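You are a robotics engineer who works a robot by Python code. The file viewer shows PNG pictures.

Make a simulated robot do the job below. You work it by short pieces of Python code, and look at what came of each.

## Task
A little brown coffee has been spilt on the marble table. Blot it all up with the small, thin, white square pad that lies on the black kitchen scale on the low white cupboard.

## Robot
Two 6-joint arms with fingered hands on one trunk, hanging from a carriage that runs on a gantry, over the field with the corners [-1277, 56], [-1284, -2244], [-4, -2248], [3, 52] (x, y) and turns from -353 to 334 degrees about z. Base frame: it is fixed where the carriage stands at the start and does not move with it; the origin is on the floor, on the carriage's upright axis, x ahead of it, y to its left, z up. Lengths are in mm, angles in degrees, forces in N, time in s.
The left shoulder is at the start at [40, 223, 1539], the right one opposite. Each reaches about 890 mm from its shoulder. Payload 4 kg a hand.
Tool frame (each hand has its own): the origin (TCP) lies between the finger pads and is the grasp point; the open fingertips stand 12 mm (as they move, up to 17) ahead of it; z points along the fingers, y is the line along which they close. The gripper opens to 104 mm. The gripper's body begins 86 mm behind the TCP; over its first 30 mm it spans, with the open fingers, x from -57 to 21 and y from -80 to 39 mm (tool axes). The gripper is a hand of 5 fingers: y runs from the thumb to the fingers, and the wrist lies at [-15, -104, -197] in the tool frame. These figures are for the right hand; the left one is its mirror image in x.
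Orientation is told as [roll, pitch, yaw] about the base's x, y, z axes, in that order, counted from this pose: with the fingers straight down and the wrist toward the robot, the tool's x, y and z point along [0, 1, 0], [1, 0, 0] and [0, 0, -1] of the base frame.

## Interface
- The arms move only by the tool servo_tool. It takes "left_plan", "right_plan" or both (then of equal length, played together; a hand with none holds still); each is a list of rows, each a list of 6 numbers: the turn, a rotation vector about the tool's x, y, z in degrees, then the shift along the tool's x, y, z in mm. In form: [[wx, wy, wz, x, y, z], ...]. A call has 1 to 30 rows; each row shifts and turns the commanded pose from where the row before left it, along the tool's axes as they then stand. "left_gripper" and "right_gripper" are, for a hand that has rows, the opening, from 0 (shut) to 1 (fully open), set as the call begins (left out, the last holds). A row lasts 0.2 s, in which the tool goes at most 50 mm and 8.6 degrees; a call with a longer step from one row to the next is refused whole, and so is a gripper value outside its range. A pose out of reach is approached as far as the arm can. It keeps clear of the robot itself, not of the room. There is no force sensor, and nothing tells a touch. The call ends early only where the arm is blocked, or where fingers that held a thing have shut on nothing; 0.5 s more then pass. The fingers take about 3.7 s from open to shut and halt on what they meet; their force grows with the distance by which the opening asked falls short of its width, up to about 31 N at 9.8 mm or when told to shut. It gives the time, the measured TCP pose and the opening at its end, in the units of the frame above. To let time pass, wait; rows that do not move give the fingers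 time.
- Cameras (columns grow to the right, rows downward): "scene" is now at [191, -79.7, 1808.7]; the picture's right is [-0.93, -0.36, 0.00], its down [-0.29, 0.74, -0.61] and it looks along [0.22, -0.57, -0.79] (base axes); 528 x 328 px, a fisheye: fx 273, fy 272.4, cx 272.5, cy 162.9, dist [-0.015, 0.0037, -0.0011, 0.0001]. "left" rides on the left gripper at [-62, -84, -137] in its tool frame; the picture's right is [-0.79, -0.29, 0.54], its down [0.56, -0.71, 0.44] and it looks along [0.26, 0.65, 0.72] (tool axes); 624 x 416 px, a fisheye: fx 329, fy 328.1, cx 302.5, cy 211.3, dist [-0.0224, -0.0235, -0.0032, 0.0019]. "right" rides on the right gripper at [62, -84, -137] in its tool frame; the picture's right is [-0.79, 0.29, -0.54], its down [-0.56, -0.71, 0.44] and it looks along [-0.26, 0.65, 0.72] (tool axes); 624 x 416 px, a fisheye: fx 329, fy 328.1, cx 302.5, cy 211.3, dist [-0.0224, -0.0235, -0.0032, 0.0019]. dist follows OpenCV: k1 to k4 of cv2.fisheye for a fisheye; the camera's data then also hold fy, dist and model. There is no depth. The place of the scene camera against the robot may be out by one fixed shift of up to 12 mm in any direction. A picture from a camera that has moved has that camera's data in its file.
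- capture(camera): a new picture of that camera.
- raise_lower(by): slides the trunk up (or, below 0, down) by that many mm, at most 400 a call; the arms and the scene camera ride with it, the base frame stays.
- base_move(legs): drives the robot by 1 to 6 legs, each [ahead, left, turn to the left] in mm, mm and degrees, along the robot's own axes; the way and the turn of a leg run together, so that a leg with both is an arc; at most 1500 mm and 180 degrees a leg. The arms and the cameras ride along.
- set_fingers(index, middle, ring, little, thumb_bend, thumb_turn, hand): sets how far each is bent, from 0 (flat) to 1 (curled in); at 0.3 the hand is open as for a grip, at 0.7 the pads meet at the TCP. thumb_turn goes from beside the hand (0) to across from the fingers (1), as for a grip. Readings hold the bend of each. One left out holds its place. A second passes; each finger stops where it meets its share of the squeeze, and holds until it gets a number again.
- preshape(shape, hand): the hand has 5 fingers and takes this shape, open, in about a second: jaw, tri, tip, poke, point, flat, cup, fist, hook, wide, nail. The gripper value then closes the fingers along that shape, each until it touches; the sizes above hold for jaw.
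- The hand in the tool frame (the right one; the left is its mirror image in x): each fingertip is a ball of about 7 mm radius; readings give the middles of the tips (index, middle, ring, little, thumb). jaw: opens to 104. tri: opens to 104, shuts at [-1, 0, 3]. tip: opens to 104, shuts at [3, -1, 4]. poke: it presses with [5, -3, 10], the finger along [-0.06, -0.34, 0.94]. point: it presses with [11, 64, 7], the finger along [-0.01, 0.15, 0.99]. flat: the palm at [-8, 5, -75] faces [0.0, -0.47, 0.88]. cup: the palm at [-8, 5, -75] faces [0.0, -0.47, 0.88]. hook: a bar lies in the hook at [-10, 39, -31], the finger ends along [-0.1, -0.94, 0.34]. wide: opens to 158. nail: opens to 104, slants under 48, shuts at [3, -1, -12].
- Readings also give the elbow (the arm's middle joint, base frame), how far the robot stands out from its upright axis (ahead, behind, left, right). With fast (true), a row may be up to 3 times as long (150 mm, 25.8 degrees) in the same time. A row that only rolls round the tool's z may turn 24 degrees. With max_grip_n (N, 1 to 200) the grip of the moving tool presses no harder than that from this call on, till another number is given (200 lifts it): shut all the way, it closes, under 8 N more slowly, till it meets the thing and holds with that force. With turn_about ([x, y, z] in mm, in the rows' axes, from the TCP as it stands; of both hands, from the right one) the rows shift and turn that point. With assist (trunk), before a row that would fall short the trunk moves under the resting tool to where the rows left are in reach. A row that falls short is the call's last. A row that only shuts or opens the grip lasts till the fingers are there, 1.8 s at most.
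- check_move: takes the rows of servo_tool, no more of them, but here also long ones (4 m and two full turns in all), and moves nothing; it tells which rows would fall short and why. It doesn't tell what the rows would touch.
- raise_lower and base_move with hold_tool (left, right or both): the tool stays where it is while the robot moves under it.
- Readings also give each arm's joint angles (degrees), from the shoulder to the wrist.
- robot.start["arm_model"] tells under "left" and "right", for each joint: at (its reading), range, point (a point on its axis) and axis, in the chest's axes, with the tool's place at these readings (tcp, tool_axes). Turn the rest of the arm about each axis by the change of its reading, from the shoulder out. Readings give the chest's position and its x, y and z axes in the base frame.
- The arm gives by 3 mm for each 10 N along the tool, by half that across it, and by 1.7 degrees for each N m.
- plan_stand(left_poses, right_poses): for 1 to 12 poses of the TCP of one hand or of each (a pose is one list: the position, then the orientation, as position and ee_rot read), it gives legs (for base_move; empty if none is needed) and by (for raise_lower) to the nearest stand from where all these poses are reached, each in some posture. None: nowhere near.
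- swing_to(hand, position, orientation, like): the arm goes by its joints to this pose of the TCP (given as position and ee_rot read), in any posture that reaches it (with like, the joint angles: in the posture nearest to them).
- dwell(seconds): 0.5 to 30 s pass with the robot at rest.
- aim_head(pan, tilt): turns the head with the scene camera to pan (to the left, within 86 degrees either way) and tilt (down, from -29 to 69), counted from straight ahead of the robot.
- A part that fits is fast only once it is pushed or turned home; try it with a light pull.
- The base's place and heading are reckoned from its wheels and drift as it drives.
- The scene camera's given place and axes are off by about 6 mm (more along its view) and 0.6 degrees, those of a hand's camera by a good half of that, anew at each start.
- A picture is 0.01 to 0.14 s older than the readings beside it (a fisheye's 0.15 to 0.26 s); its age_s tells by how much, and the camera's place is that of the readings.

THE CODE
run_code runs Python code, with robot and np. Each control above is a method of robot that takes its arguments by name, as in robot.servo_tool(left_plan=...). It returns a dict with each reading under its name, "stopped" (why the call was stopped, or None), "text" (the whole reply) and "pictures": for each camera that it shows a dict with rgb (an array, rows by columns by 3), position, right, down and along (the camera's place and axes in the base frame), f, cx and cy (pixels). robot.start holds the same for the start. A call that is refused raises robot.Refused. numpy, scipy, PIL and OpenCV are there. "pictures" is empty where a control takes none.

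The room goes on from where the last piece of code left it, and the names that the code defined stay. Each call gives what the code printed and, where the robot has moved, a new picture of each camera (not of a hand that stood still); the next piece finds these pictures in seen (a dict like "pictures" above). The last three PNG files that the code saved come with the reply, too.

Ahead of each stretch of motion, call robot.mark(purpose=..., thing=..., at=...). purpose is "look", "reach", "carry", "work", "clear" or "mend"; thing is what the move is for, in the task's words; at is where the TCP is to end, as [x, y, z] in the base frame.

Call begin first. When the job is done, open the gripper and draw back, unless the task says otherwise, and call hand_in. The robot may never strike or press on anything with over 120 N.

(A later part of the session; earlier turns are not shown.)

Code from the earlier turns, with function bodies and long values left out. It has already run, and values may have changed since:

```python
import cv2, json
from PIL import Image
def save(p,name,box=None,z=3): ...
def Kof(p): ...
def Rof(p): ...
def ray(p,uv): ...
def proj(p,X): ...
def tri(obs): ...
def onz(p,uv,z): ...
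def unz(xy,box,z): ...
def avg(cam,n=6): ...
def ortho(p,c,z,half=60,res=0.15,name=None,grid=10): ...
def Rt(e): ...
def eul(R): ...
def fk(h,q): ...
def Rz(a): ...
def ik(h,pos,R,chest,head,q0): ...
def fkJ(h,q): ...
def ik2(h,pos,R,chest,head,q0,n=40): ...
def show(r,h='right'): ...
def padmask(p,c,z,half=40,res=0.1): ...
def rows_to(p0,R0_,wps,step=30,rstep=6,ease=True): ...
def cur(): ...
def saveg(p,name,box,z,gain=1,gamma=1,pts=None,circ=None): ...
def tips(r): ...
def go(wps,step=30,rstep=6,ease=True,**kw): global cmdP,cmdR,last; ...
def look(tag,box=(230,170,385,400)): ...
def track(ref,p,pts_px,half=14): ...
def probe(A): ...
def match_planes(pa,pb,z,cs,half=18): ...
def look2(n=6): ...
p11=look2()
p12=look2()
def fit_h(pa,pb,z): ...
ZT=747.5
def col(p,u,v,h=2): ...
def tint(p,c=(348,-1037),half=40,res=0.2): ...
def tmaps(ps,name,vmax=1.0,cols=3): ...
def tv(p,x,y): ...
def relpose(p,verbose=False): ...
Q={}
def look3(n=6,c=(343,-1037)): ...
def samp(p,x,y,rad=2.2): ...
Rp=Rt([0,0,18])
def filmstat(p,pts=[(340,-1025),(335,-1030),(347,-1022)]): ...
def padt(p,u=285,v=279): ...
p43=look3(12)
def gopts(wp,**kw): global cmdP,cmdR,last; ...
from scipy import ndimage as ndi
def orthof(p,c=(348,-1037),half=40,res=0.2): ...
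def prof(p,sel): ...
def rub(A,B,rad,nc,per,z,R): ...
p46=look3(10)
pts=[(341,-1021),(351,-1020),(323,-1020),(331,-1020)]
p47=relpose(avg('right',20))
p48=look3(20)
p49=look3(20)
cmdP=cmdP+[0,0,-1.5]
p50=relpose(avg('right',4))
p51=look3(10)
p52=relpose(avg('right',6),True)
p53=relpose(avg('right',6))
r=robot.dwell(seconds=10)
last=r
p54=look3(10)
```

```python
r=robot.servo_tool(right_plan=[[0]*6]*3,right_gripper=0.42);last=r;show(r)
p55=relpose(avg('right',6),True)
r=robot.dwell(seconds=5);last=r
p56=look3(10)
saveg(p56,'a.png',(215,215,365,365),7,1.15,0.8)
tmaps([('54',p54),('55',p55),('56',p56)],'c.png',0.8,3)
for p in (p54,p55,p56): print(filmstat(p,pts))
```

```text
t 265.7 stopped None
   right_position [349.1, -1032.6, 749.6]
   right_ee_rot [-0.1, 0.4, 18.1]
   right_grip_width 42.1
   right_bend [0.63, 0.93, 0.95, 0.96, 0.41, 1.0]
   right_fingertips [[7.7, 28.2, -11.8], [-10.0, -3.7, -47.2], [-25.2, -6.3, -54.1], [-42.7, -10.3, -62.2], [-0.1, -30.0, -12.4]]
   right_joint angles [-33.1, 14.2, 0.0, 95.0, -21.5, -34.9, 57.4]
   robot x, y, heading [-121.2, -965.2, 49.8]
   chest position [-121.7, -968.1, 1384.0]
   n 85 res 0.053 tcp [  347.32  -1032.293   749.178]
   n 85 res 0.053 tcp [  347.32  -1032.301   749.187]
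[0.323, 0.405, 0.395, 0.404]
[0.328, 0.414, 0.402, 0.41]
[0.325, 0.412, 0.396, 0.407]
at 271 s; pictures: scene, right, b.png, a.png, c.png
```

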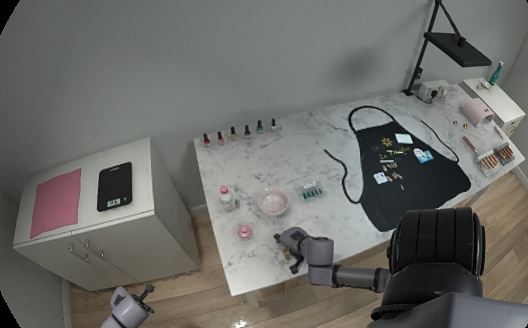

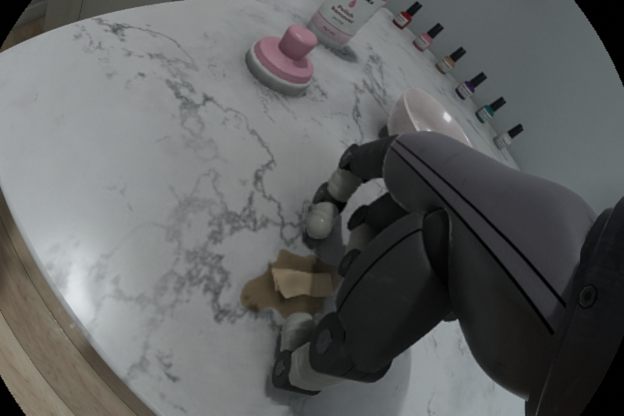

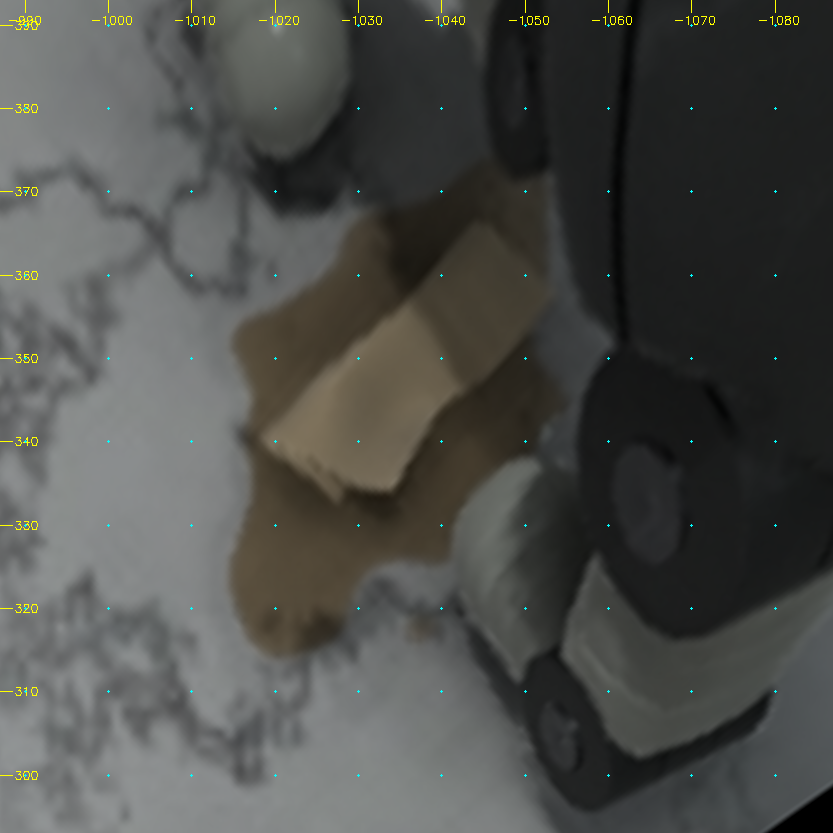

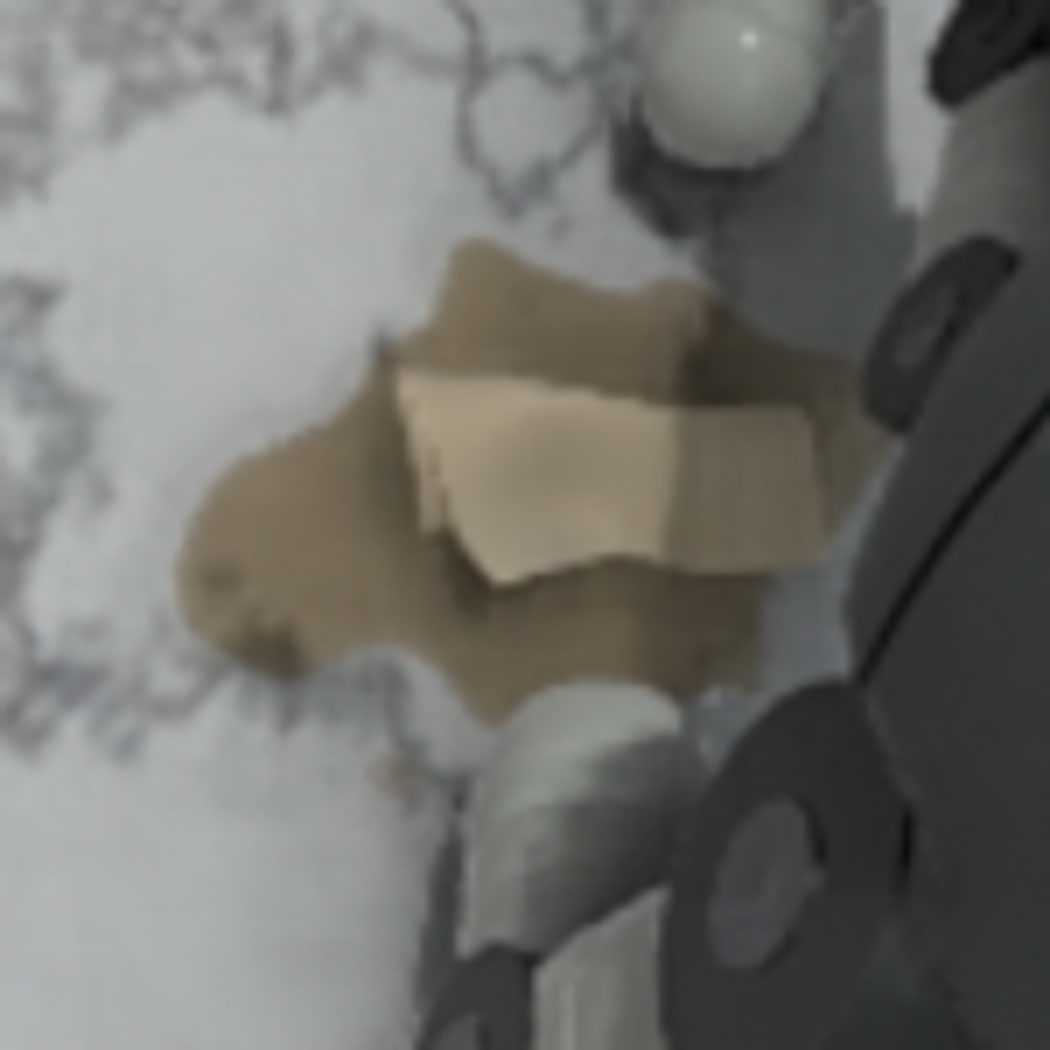

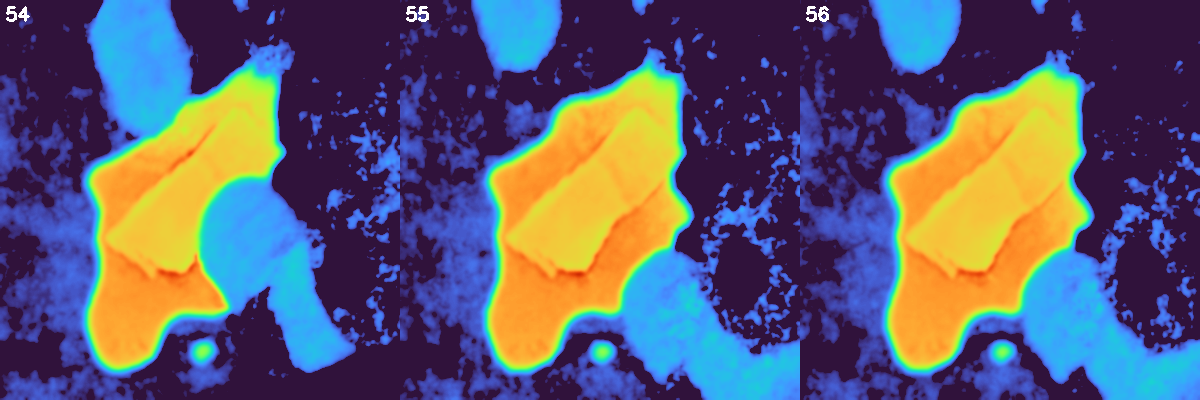

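View /workdir/runs/start0/d.png

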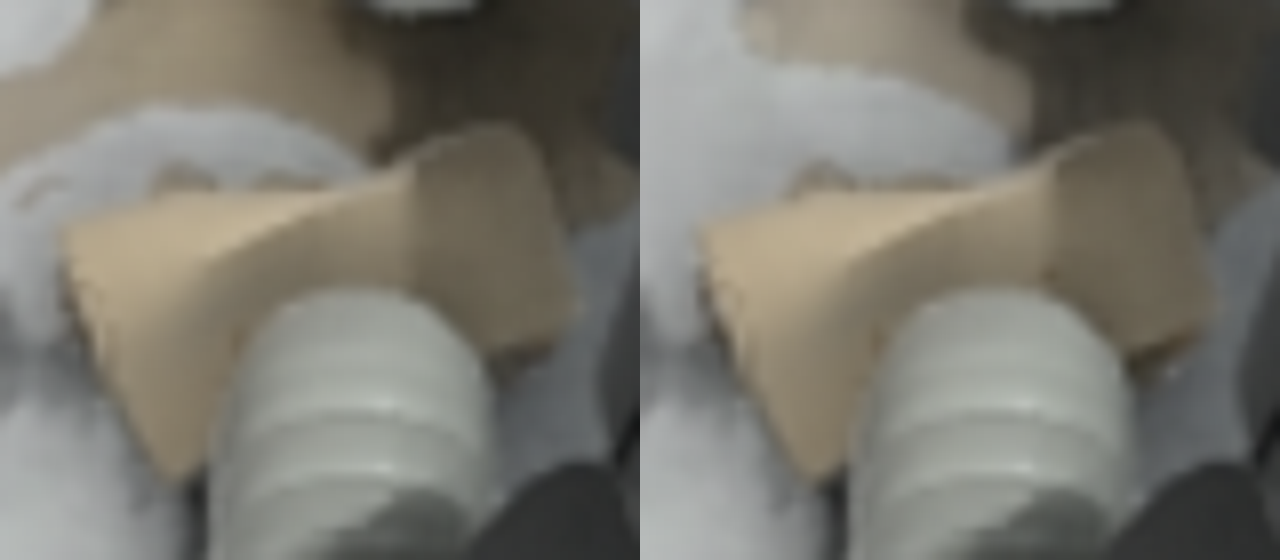

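```python
robot.mark(purpose='work',thing='pat the pad flat on the coffee film',at=[323,-1049,747])
r=go([([344,-1033.5,757],Rp),([325,-1047.5,757],Rp),([323,-1049,746],Rp)],step=5)
p57=relpose(avg('right',6),True)
r=robot.dwell(seconds=6);last=r
p58=look3(10)
saveg(p58,'a.png',(235,165,385,315),7,1.3,0.8)
tmaps([('56',p56),('57',p57),('58',p58)],'c.png',0.8,3)
for p in (p57,p58): print(filmstat(p,pts))
```

```text
t 273.5 stopped None
   right_position [322.8, -1048.9, 747.5]
   right_ee_rot [-0.1, 0.4, 18.1]
   right_grip_width 42.1
   right_bend [0.63, 0.93, 0.95, 0.96, 0.41, 1.0]
   right_fingertips [[7.7, 28.2, -11.8], [-10.0, -3.7, -47.2], [-25.2, -6.3, -54.1], [-42.7, -10.3, -62.2], [-0.1, -30.0, -12.4]]
   right_joint angles [-37.5, 13.4, 0.0, 95.9, -25.7, -32.2, 61.5]
   robot x, y, heading [-121.2, -965.2, 49.8]
   chest position [-121.7, -968.0, 1384.0]
   cmd [  323. -1049.   746.] err [-0.2  0.1  1.5]
   n 81 res 0.059 tcp [  321.023 -1051.394   747.185]
   n 80 res 0.054 tcp [  321.249 -1050.685   747.036]
[0.314, 0.42, 0.412, 0.414]
[0.316, 0.413, 0.4, 0.409]
at 279 s; pictures: scene, right, b.png, a.png, c.png
```

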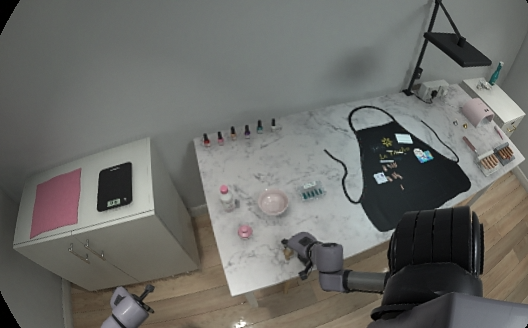

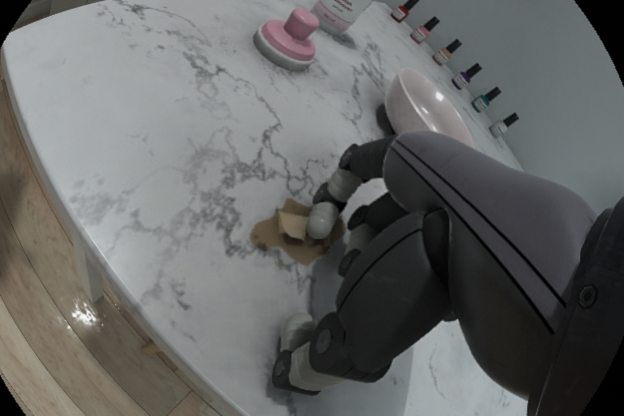

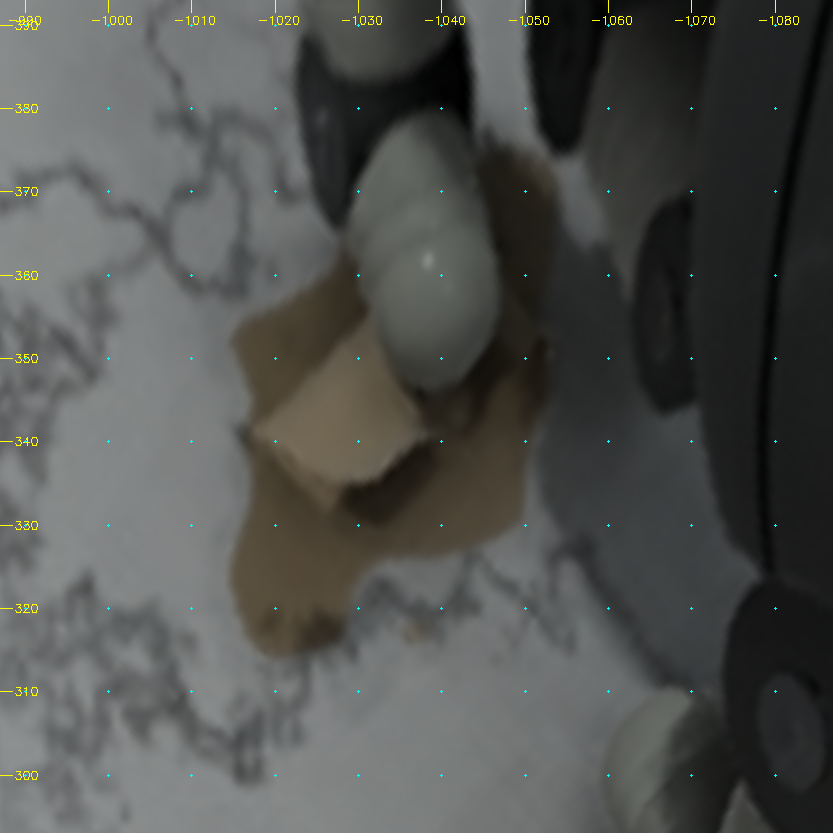

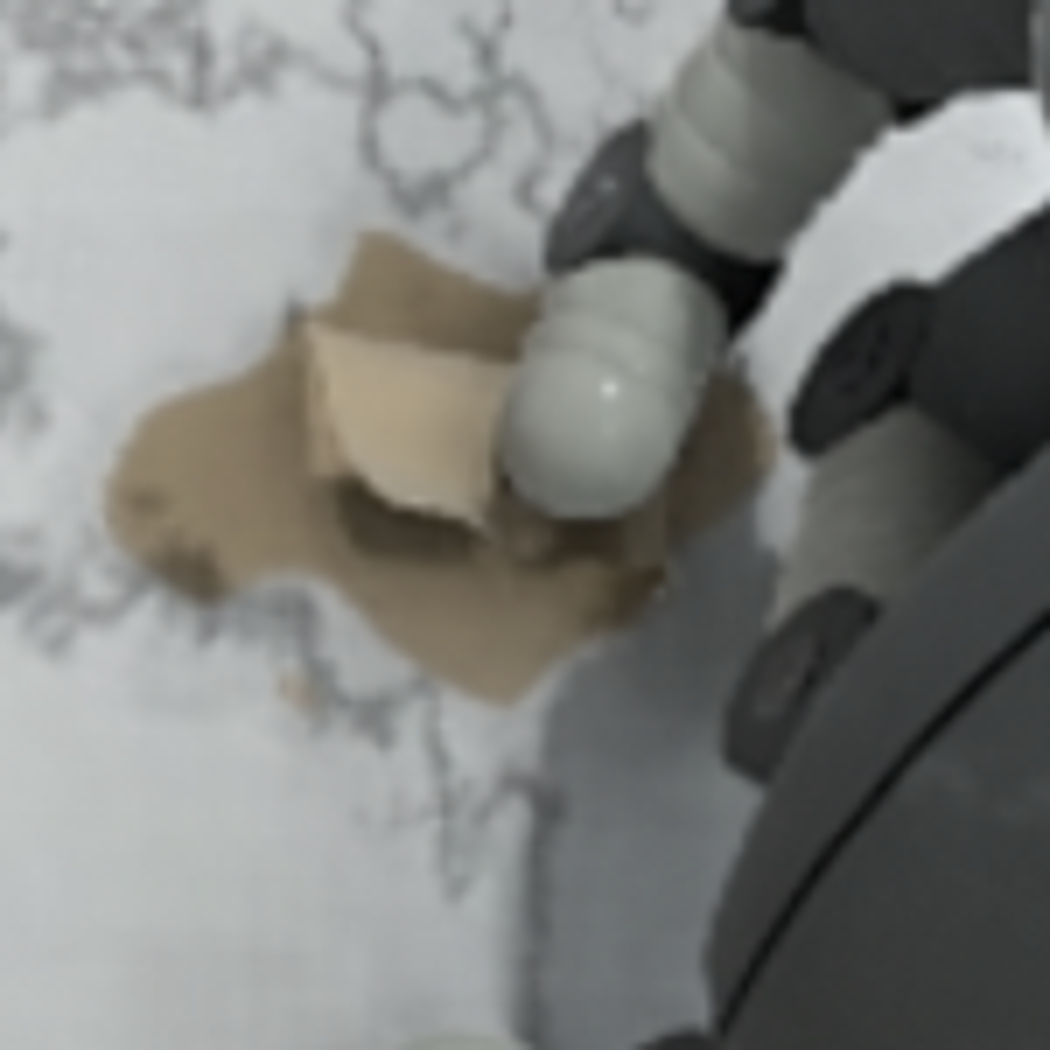

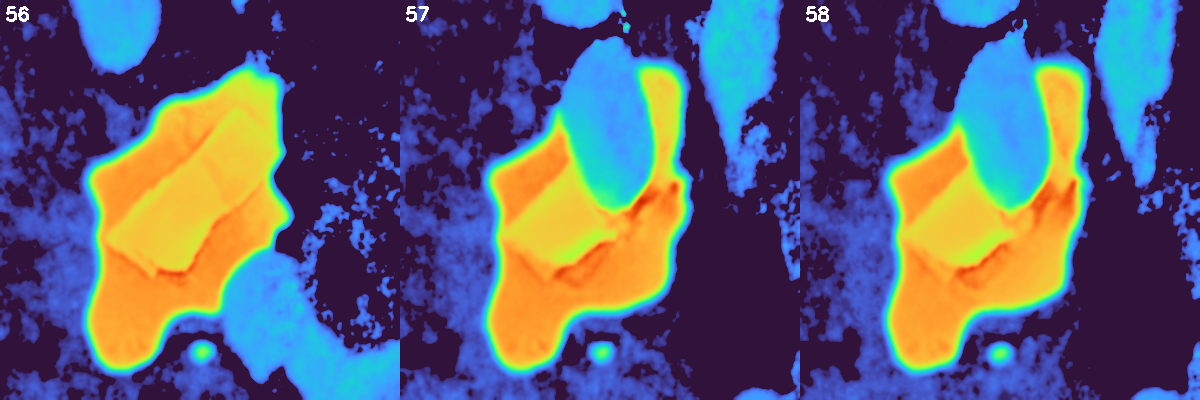

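```python
for nm,p in [('11',p11),('12',p12)]: Q[nm]=relpose(p)
Q.update({'43':p43,'47':p47,'48':p48,'50':p50,'56':p56,'58':p58})
# direction of the lamp from its sheen on the marble
for nm in ('8','9','13','20','39','44'):
    p=Q[nm];g=cv2.GaussianBlur(p['rgb'].mean(2).astype(np.float32),(0,0),6);g[:, 200:]=0;g[:150]=0
    m=g>g.max()-6;v,u=np.array(np.nonzero(m)).mean(1);o,d=ray(p,(u,v));print(nm,round(u),round(v),d*[1,1,-1],onz(p,(u,v),ZT))
    if nm=='13': Ld=d*[1,1,-1];Lo=onz(p,(u,v),ZT)
L=Lo+Ld*(2500-ZT)/Ld[2]
for nm in ['8','9','10','11','12','13','14','16','17','18','19','39','40','43','44','45','46','51','56','58']:
    p=Q[nm];im,X,Y=orthof(p,half=45,res=0.1);w=samp(p,345,-1008,4);a=np.clip(im/w,.01,None)
    t=ndi.gaussian_filter(np.log(a[...,0]/a[...,2]),3);m=(t>.17)&(a[...,2]<.72)
    m=ndi.binary_fill_holes(cv2.morphologyEx(m.astype(np.uint8),cv2.MORPH_CLOSE,cv2.getStructuringElement(cv2.MORPH_ELLIPSE,(61,61))))
    dd=(ndi.distance_transform_edt(m)-ndi.distance_transform_edt(~m))*.1
    b=a[...,2];th=b-cv2.morphologyEx(b.astype(np.float32),cv2.MORPH_OPEN,cv2.getStructuringElement(cv2.MORPH_ELLIPSE,(25,25)))
    pk=(th==ndi.maximum_filter(th,25))&(th>.13)&(dd>-1)&(b>.95)
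    out=[]
    for j,i in zip(*np.nonzero(pk)):
        P=np.array([X[j,i],Y[j,i],ZT]);v=p['position']-P;v/=np.linalg.norm(v);l=L-P;l/=np.linalg.norm(l);n=v+l
        out.append((round(P[0],1).item(),round(P[1],1).item(),'d',round(dd[j,i],1).item(),'I',round(float(th[j,i]),2)))
    P=np.array([330,-1022,ZT]);v=p['position']-P;v/=np.linalg.norm(v);l=L-P;l/=np.linalg.norm(l);n=v+l
    print(nm,'slope needed',(n[:2]/n[2]).round(2),out)
# marble dot seen through the liquid
for nm in ['8','9','18','19','20','21','39','40','44','45','51']:
    im,X,Y=orthof(Q[nm],(348,-1037.3),3,0.05);g=ndi.gaussian_filter(im[...,0],6);bg=np.percentile(g,75);wgt=np.clip(bg-g-(bg-g.min())*.5,0,None)
    print(nm,'dot',round(float((X*wgt).sum()/wgt.sum()),2),round(float((Y*wgt).sum()/wgt.sum()),2),'contrast',round(float(g.min()/bg),2))
```

```text
8 45 309 [0.014 0.243 0.97 ] [ 283.192 -890.7    747.5  ]
9 59 313 [0.036 0.201 0.979] [ 272.166 -936.647  747.5  ]
13 49 303 [0.043 0.24  0.97 ] [ 273.694 -940.816  747.5  ]
20 57 310 [0.041 0.212 0.976] [ 281.336 -940.167  747.5  ]
39 81 282 [0.09  0.228 0.969] [ 266.75  -959.581  747.5  ]
44 65 272 [0.065 0.278 0.958] [ 271.448 -958.489  747.5  ]
8 slope needed [-0.09  0.28] []
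9 slope needed [-0.16  0.27] [(328.8, -1044.4, 'd', -0.9, 'I', 0.15)]
10 slope needed [-0.2   0.29] []
11 slope needed [-0.2  0.3] [(340.0, -1022.2, 'd', 2.0, 'I', 0.65)]
12 slope needed [-0.2  0.3] [(348.2, -1031.0, 'd', 3.3, 'I', 0.57)]
13 slope needed [-0.2   0.31] []
14 slope needed [-0.2   0.31] [(346.0, -1029.4, 'd', 2.4, 'I', 0.61)]
16 slope needed [-0.2   0.31] []
17 slope needed [-0.2   0.31] [(332.4, -1020.2, 'd', -0.3, 'I', 0.21)]
18 slope needed [-0.2   0.31] []
19 slope needed [-0.2   0.31] []
39 slope needed [-0.21  0.2 ] [(326.2, -1023.2, 'd', -0.7, 'I', 0.31)]
40 slope needed [-0.23  0.2 ] [(326.6, -1022.6, 'd', -0.8, 'I', 0.43)]
43 slope needed [-0.28  0.23] []
44 slope needed [-0.18  0.17] []
45 slope needed [-0.22  0.2 ] [(393.0, -1057.8, 'd', 0.1, 'I', 0.36), (319.6, -1021.6, 'd', -0.6, 'I', 0.32)]
46 slope needed [-0.23  0.2 ] [(393.0, -1059.2, 'd', -0.6, 'I', 0.24)]
51 slope needed [-0.19  0.18] [(315.6, -1017.6, 'd', -0.8, 'I', 0.19)]
56 slope needed [-0.27  0.23] []
58 slope needed [-0.35  0.17] []
8 dot 347.87 -1037.99 contrast 0.63
9 dot 347.99 -1037.89 contrast 0.62
18 dot 347.86 -1037.56 contrast 0.57
19 dot 347.85 -1037.59 contrast 0.57
20 dot 347.85 -1037.55 contrast 0.56
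21 dot 347.86 -1037.7 contrast 0.58
39 dot 347.82 -1037.77 contrast 0.61
40 dot 347.84 -1037.84 contrast 0.59
44 dot 347.82 -1037.72 contrast 0.61
45 dot 347.89 -1037.78 contrast 0.58
51 dot 347.84 -1037.76 contrast 0.6
at 279 s; pictures: none, as the robot has not moved
```

```python
robot.mark(purpose='work',thing='open out the folded pad on the coffee film',at=[358,-1035,746])
r=go([([325,-1048,758],Rp),([356,-1036,758],Rp)],step=7)
p59=look3(16);Q['59']=p59
saveg(p59,'a.png',(235,260,335,350),11,1.3,0.8)
print(filmstat(p59,pts))
tmaps([('56',p56),('58',p58),('59',p59)],'c.png',0.8,3)
```

```text
t 281.5 stopped None
   right_position [356.5, -1035.9, 758.3]
   right_ee_rot [-0.1, 0.4, 18.2]
   right_grip_width 42.1
   right_bend [0.63, 0.93, 0.95, 0.96, 0.41, 1.0]
   right_fingertips [[7.7, 28.2, -11.8], [-10.0, -3.7, -47.2], [-25.2, -6.3, -54.1], [-42.7, -10.3, -62.2], [-0.1, -30.0, -12.4]]
   right_joint angles [-33.9, 16.3, 0.0, 96.9, -19.4, -36.1, 57.4]
   robot x, y, heading [-121.2, -965.2, 49.8]
   chest position [-121.6, -968.1, 1384.0]
   cmd [  356. -1036.   758.] err [0.5 0.1 0.3]
   n 90 res 0.053 tcp [  353.842 -1038.974   759.724]
[0.337, 0.388, 0.378, 0.382]
at 282 s; pictures: scene, right, b.png, a.png, c.png
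```

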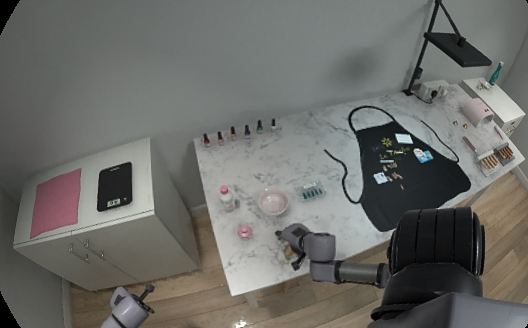

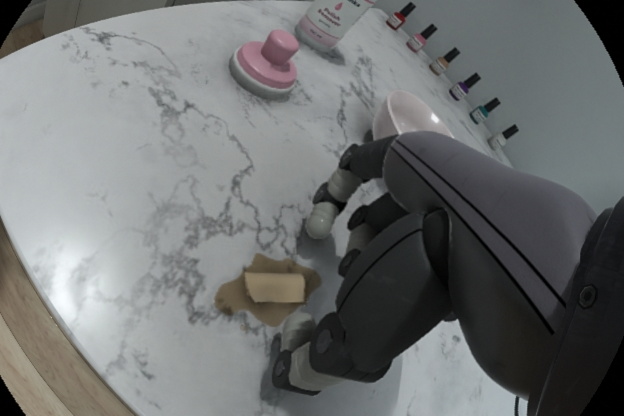

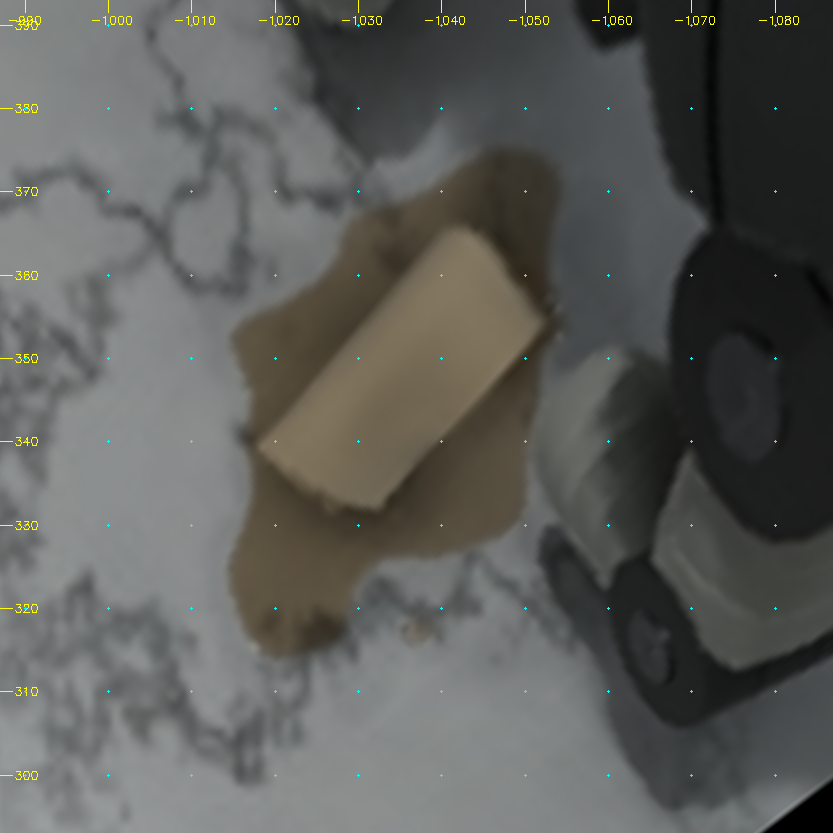

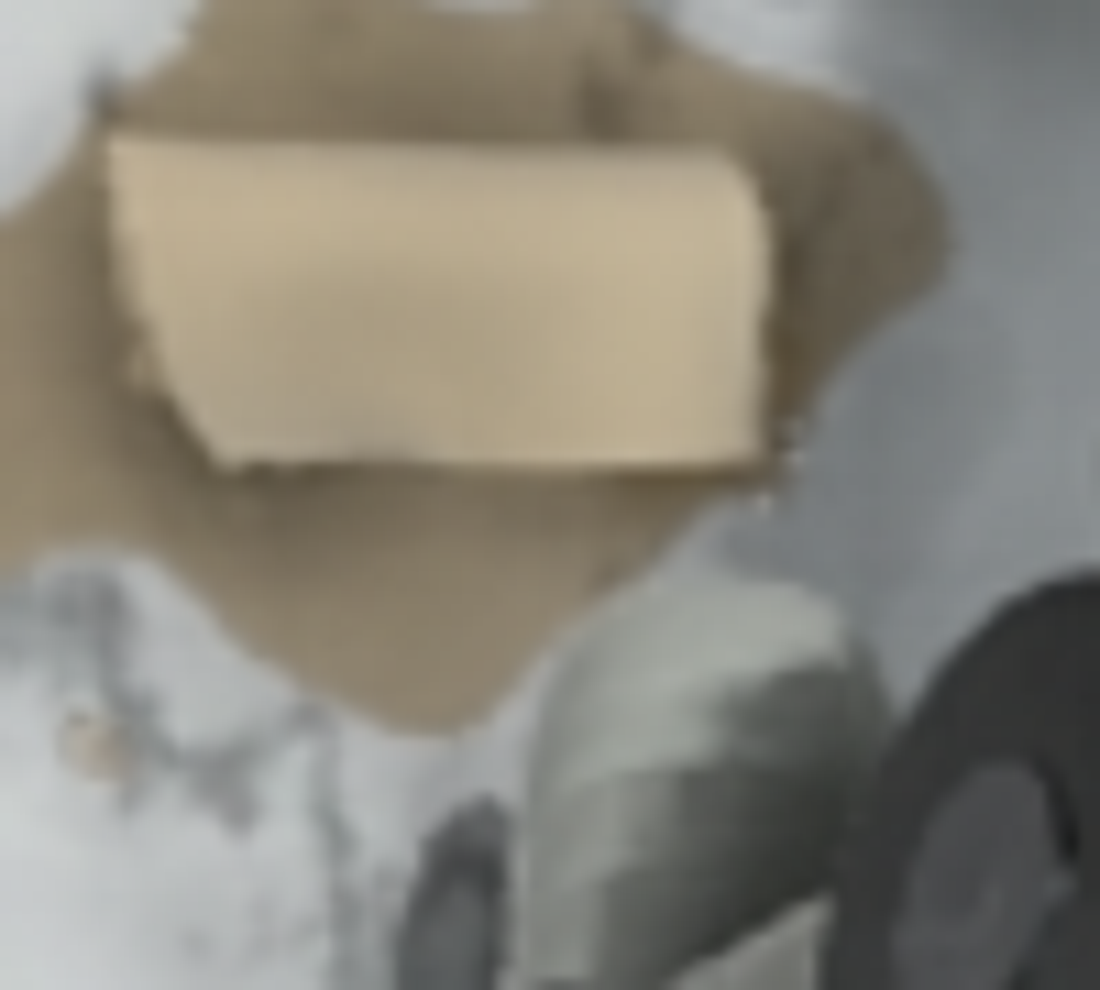

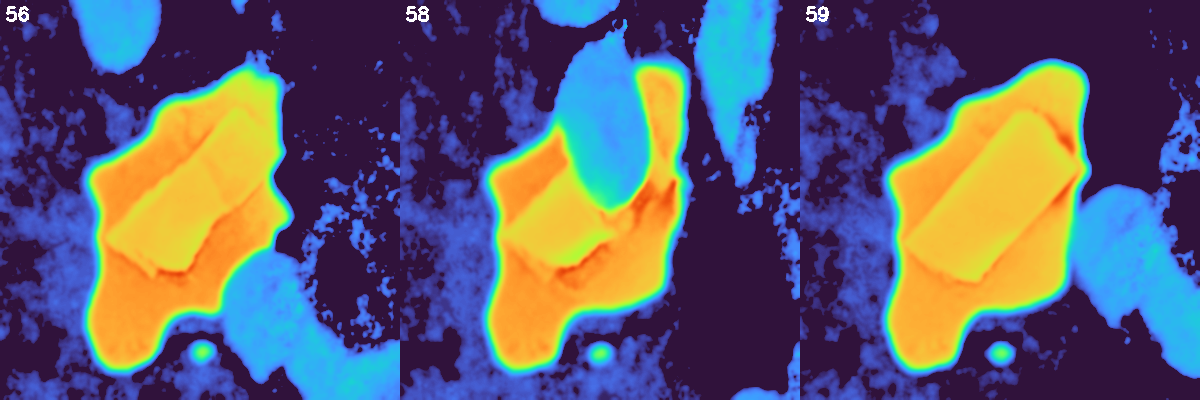

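```python
dv=np.array([np.cos(np.radians(43)),np.sin(np.radians(43)),0])
s0=np.array([357,-1035,745.0])
r=go([(s0,Rp),(s0+dv*15,Rp)],step=3)
p60=look3(10)
saveg(p60,'a.png',(205,250,355,400),7,1.3,0.8)
```

```text
t 284.2 stopped None
   right_position [369.3, -1024.7, 747.0]
   right_ee_rot [-0.1, 0.4, 18.1]
   right_grip_width 42.1
   right_bend [0.63, 0.93, 0.95, 0.96, 0.41, 1.0]
   right_fingertips [[7.7, 28.2, -11.8], [-10.0, -3.7, -47.2], [-25.2, -6.3, -54.1], [-42.7, -10.3, -62.2], [-0.1, -30.0, -12.4]]
   right_joint angles [-30.0, 15.4, 0.0, 92.7, -18.9, -35.3, 55.8]
   robot x, y, heading [-121.2, -965.2, 49.8]
   chest position [-121.7, -968.1, 1384.0]
   cmd [  367.97 -1024.77   745.  ] err [1.33 0.07 2.  ]
   n 91 res 0.049 tcp [  367.304 -1026.085   745.77 ]
at 284 s; pictures: scene, right, b.png, a.png
```

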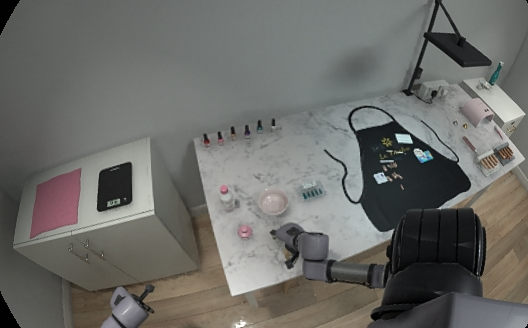

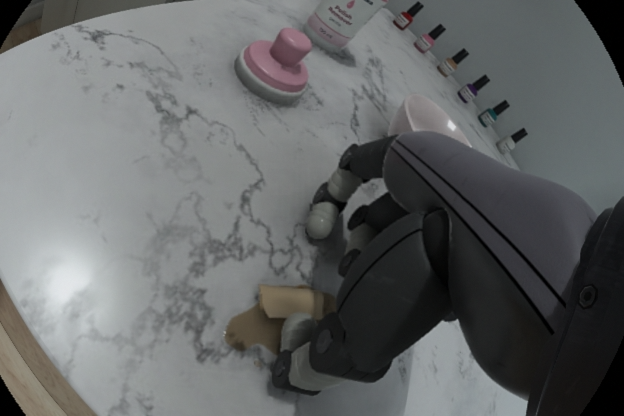

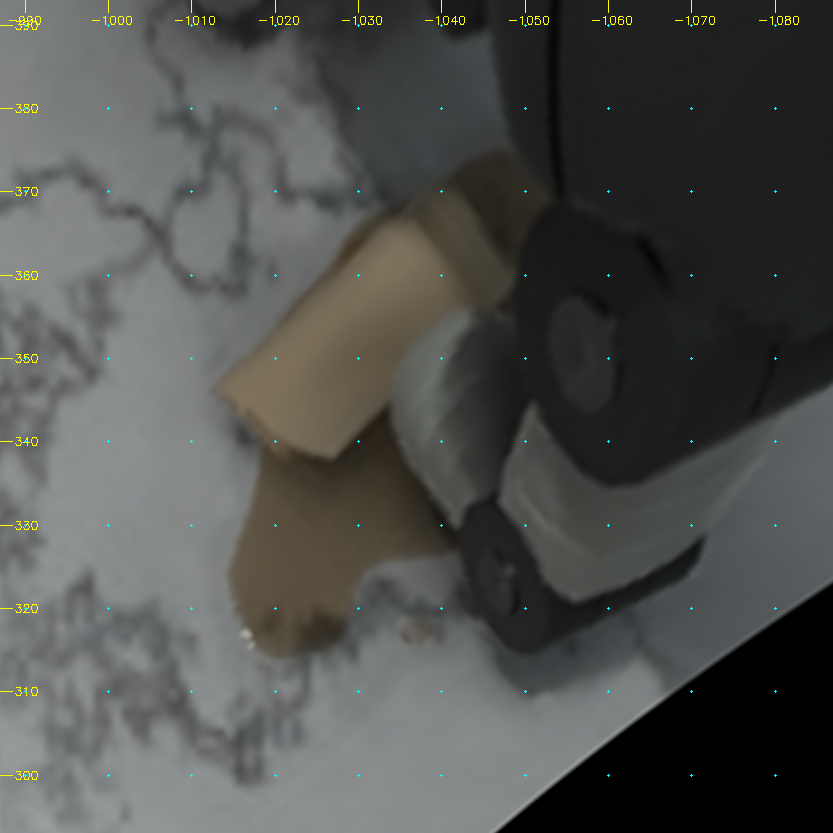

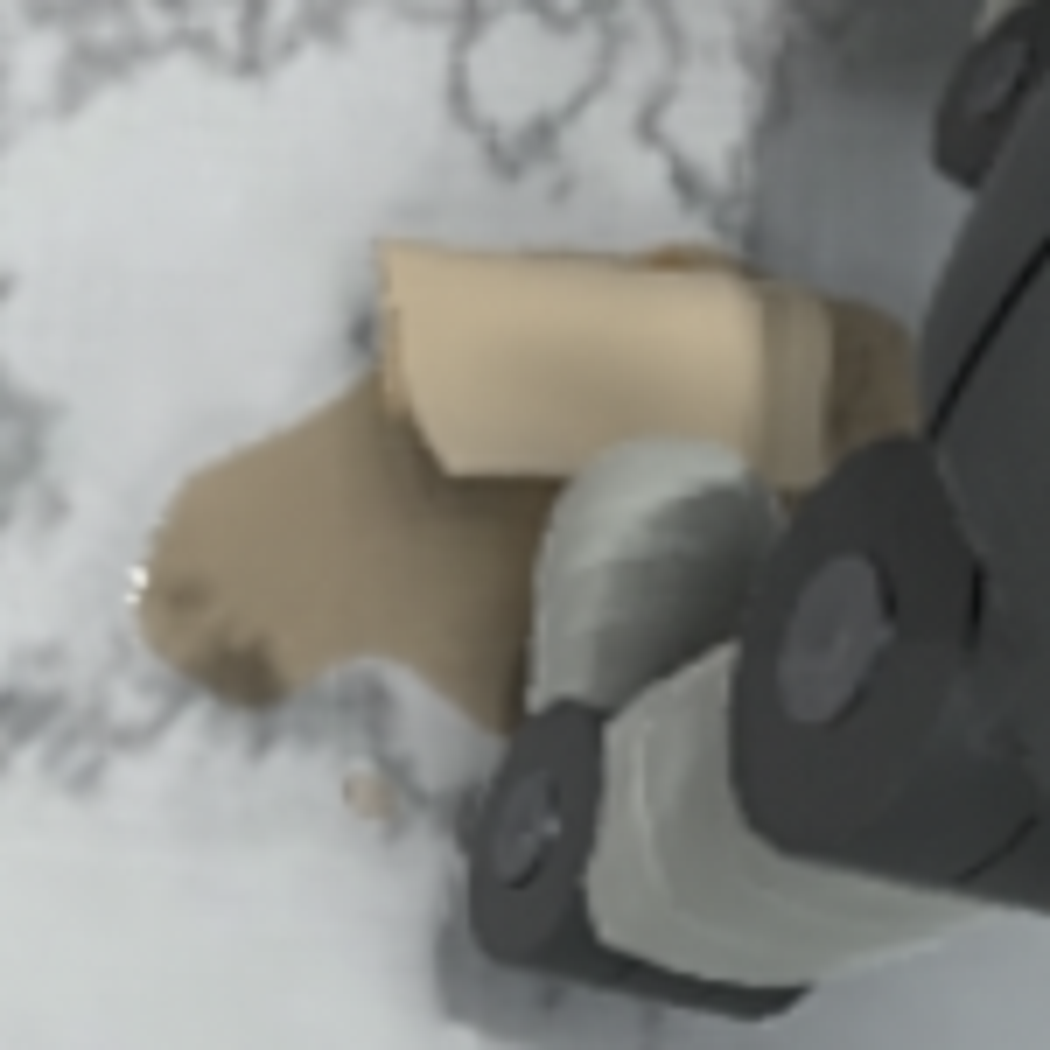

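```python
robot.mark(purpose='work',thing='press the pad flat on the coffee film',at=[320,-1047,746])
r=go([([364,-1028,757],Rp),([331,-1043,757],Rp),([329,-1043.5,744.3],Rp)],step=6)
p61=relpose(avg('right',6),True)
r=go([([320,-1047,744.3],Rp)],step=1.5,ease=False)
r=robot.dwell(seconds=2);last=r
p62=look3(8)
saveg(p62,'a.png',(235,165,385,315),7,1.3,0.8)
tmaps([('60',p60),('61',p61),('62',p62)],'c.png',0.8,3)
for p in (p61,p62): print(filmstat(p,pts))
```

```text
t 287.0 stopped None
   right_position [330.7, -1042.8, 745.7]
   right_ee_rot [-0.1, 0.3, 18.2]
   right_grip_width 42.1
   right_bend [0.63, 0.93, 0.95, 0.96, 0.41, 1.0]
   right_fingertips [[7.7, 28.2, -11.8], [-10.0, -3.7, -47.2], [-25.2, -6.3, -54.1], [-42.7, -10.3, -62.2], [-0.1, -30.0, -12.4]]
   right_joint angles [-36.0, 13.3, 0.0, 95.2, -25.0, -32.7, 60.3]
   robot x, y, heading [-121.2, -965.2, 49.8]
   chest position [-121.6, -968.1, 1384.1]
   cmd [  329.  -1043.5   744.3] err [1.7 0.7 1.4]
   n 83 res 0.049 tcp [  327.678 -1044.696   746.087]
t 288.7 stopped None
   right_position [319.5, -1047.6, 745.8]
   right_ee_rot [0.0, 0.3, 18.1]
   right_grip_width 42.4
   right_bend [0.62, 0.93, 0.95, 0.96, 0.4, 1.0]
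   right_fingertips [[8.8, 28.0, -11.0], [-10.0, -3.7, -47.2], [-25.2, -6.3, -54.1], [-42.7, -10.3, -62.2], [-0.1, -30.0, -12.4]]
   right_joint angles [-37.5, 12.8, 0.0, 95.8, -26.5, -32.0, 61.6]
   robot x, y, heading [-121.2, -965.2, 49.8]
   chest position [-121.7, -968.2, 1384.0]
   cmd [  320.  -1047.    744.3] err [-0.5 -0.6  1.5]
   n 81 res 0.045 tcp [  317.954 -1048.883   745.889]
[0.334, 0.304, 0.362, 0.38]
[0.328, 0.385, 0.396, 0.489]
at 291 s; pictures: scene, right, b.png, a.png, c.png
```

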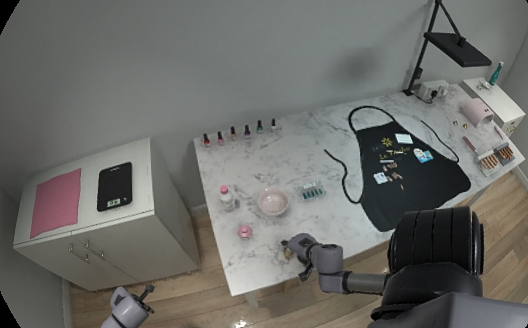

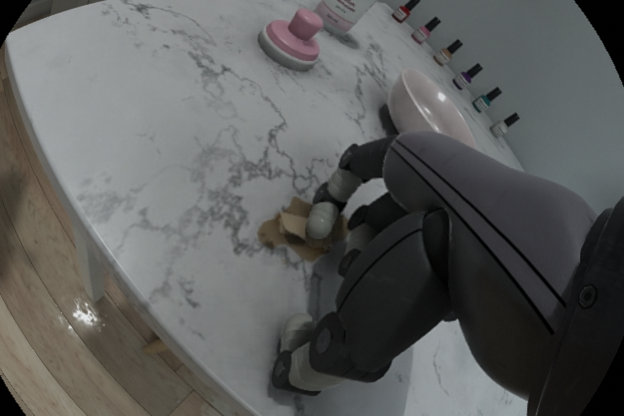

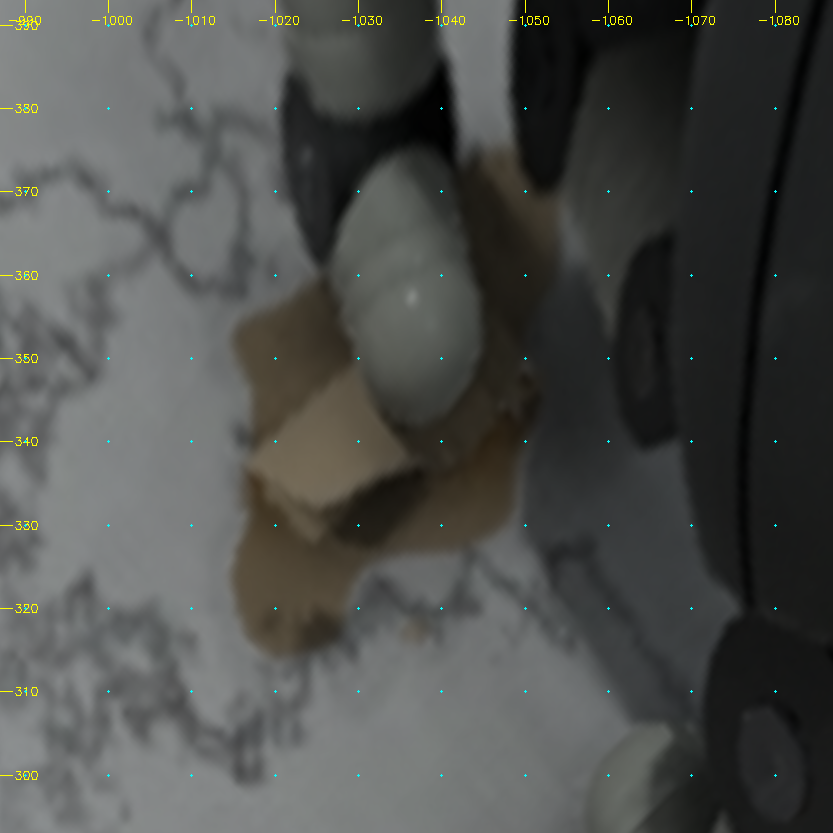

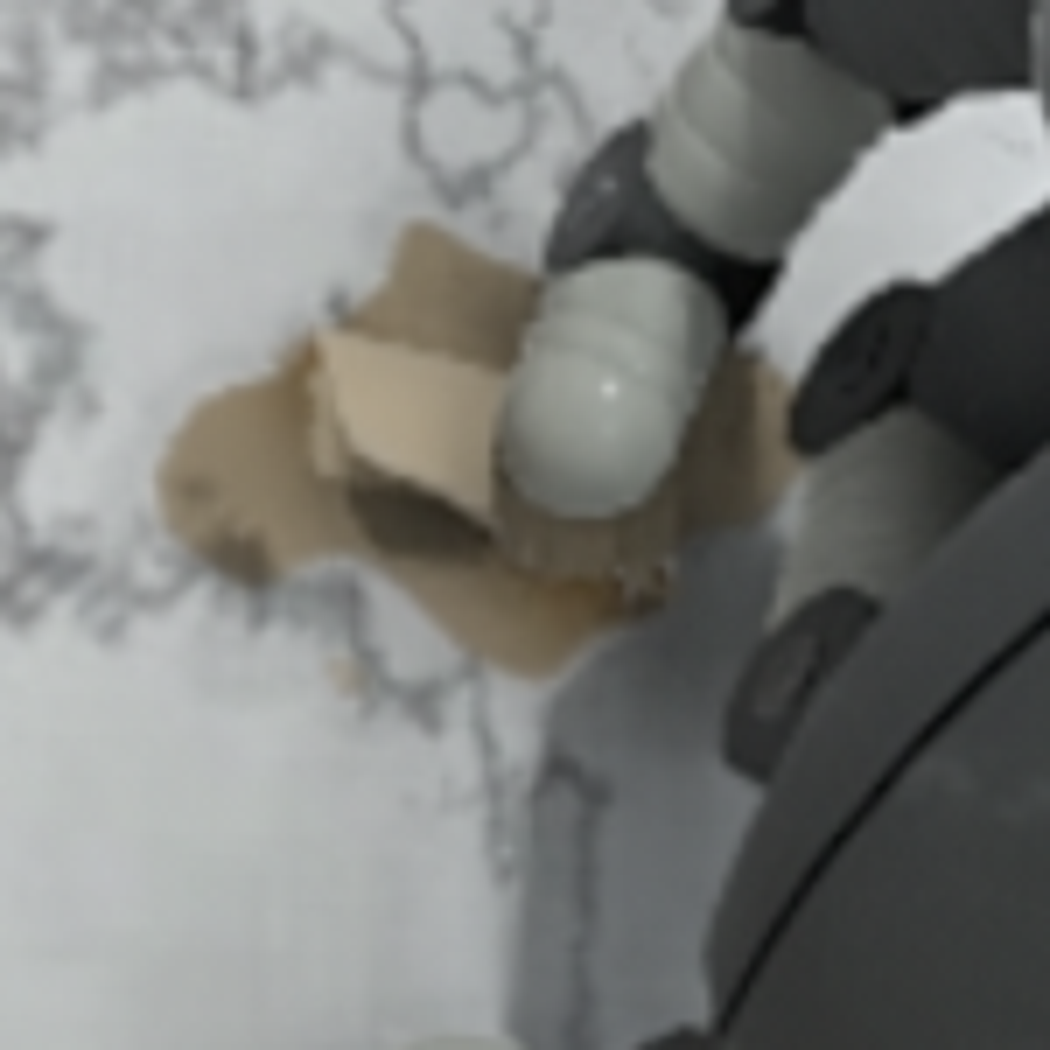

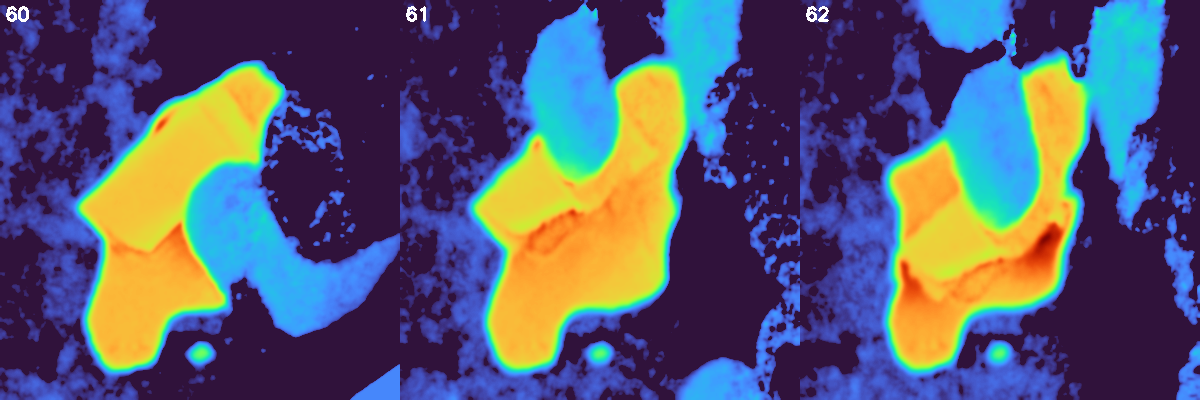

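```python
r=go([([321,-1047,757],Rp),([330,-1044,765],Rp)],step=5)
p63=relpose(avg('right',10),True)
r=robot.dwell(seconds=8);last=r
p64=look3(10)
uv=proj(p64,[345,-1035,ZT]).astype(int)
saveg(p64,'a.png',(uv[0]-60,uv[1]-50,uv[0]+60,uv[1]+50),9,1.3,0.8)
tmaps([('62',p62),('63',p63),('64',p64)],'c.png',0.8,3)
for p in (p63,p64): print(filmstat(p,pts))
```

```text
t 292.6 stopped None
   right_position [329.3, -1045.7, 766.9]
   right_ee_rot [-0.1, 0.4, 18.2]
   right_grip_width 42.7
   right_bend [0.62, 0.93, 0.95, 0.96, 0.4, 1.0]
   right_fingertips [[8.9, 28.3, -11.5], [-10.0, -3.7, -47.2], [-25.2, -6.3, -54.1], [-42.7, -10.3, -62.2], [-0.1, -30.0, -12.4]]
   right_joint angles [-38.0, 14.7, 0.0, 100.3, -22.5, -35.9, 59.1]
   robot x, y, heading [-121.2, -965.2, 49.8]
   chest position [-121.7, -968.2, 1384.0]
   cmd [  330. -1044.   765.] err [-0.7 -1.7  1.9]
   n 90 res 0.053 tcp [  328.749 -1046.358   765.56 ]
   n 87 res 0.046 tcp [  328.789 -1046.273   766.227]
[0.335, 0.354, 0.375, 0.445]
[0.342, 0.353, 0.377, 0.449]
at 301 s; pictures: scene, right, b.png, a.png, c.png
```

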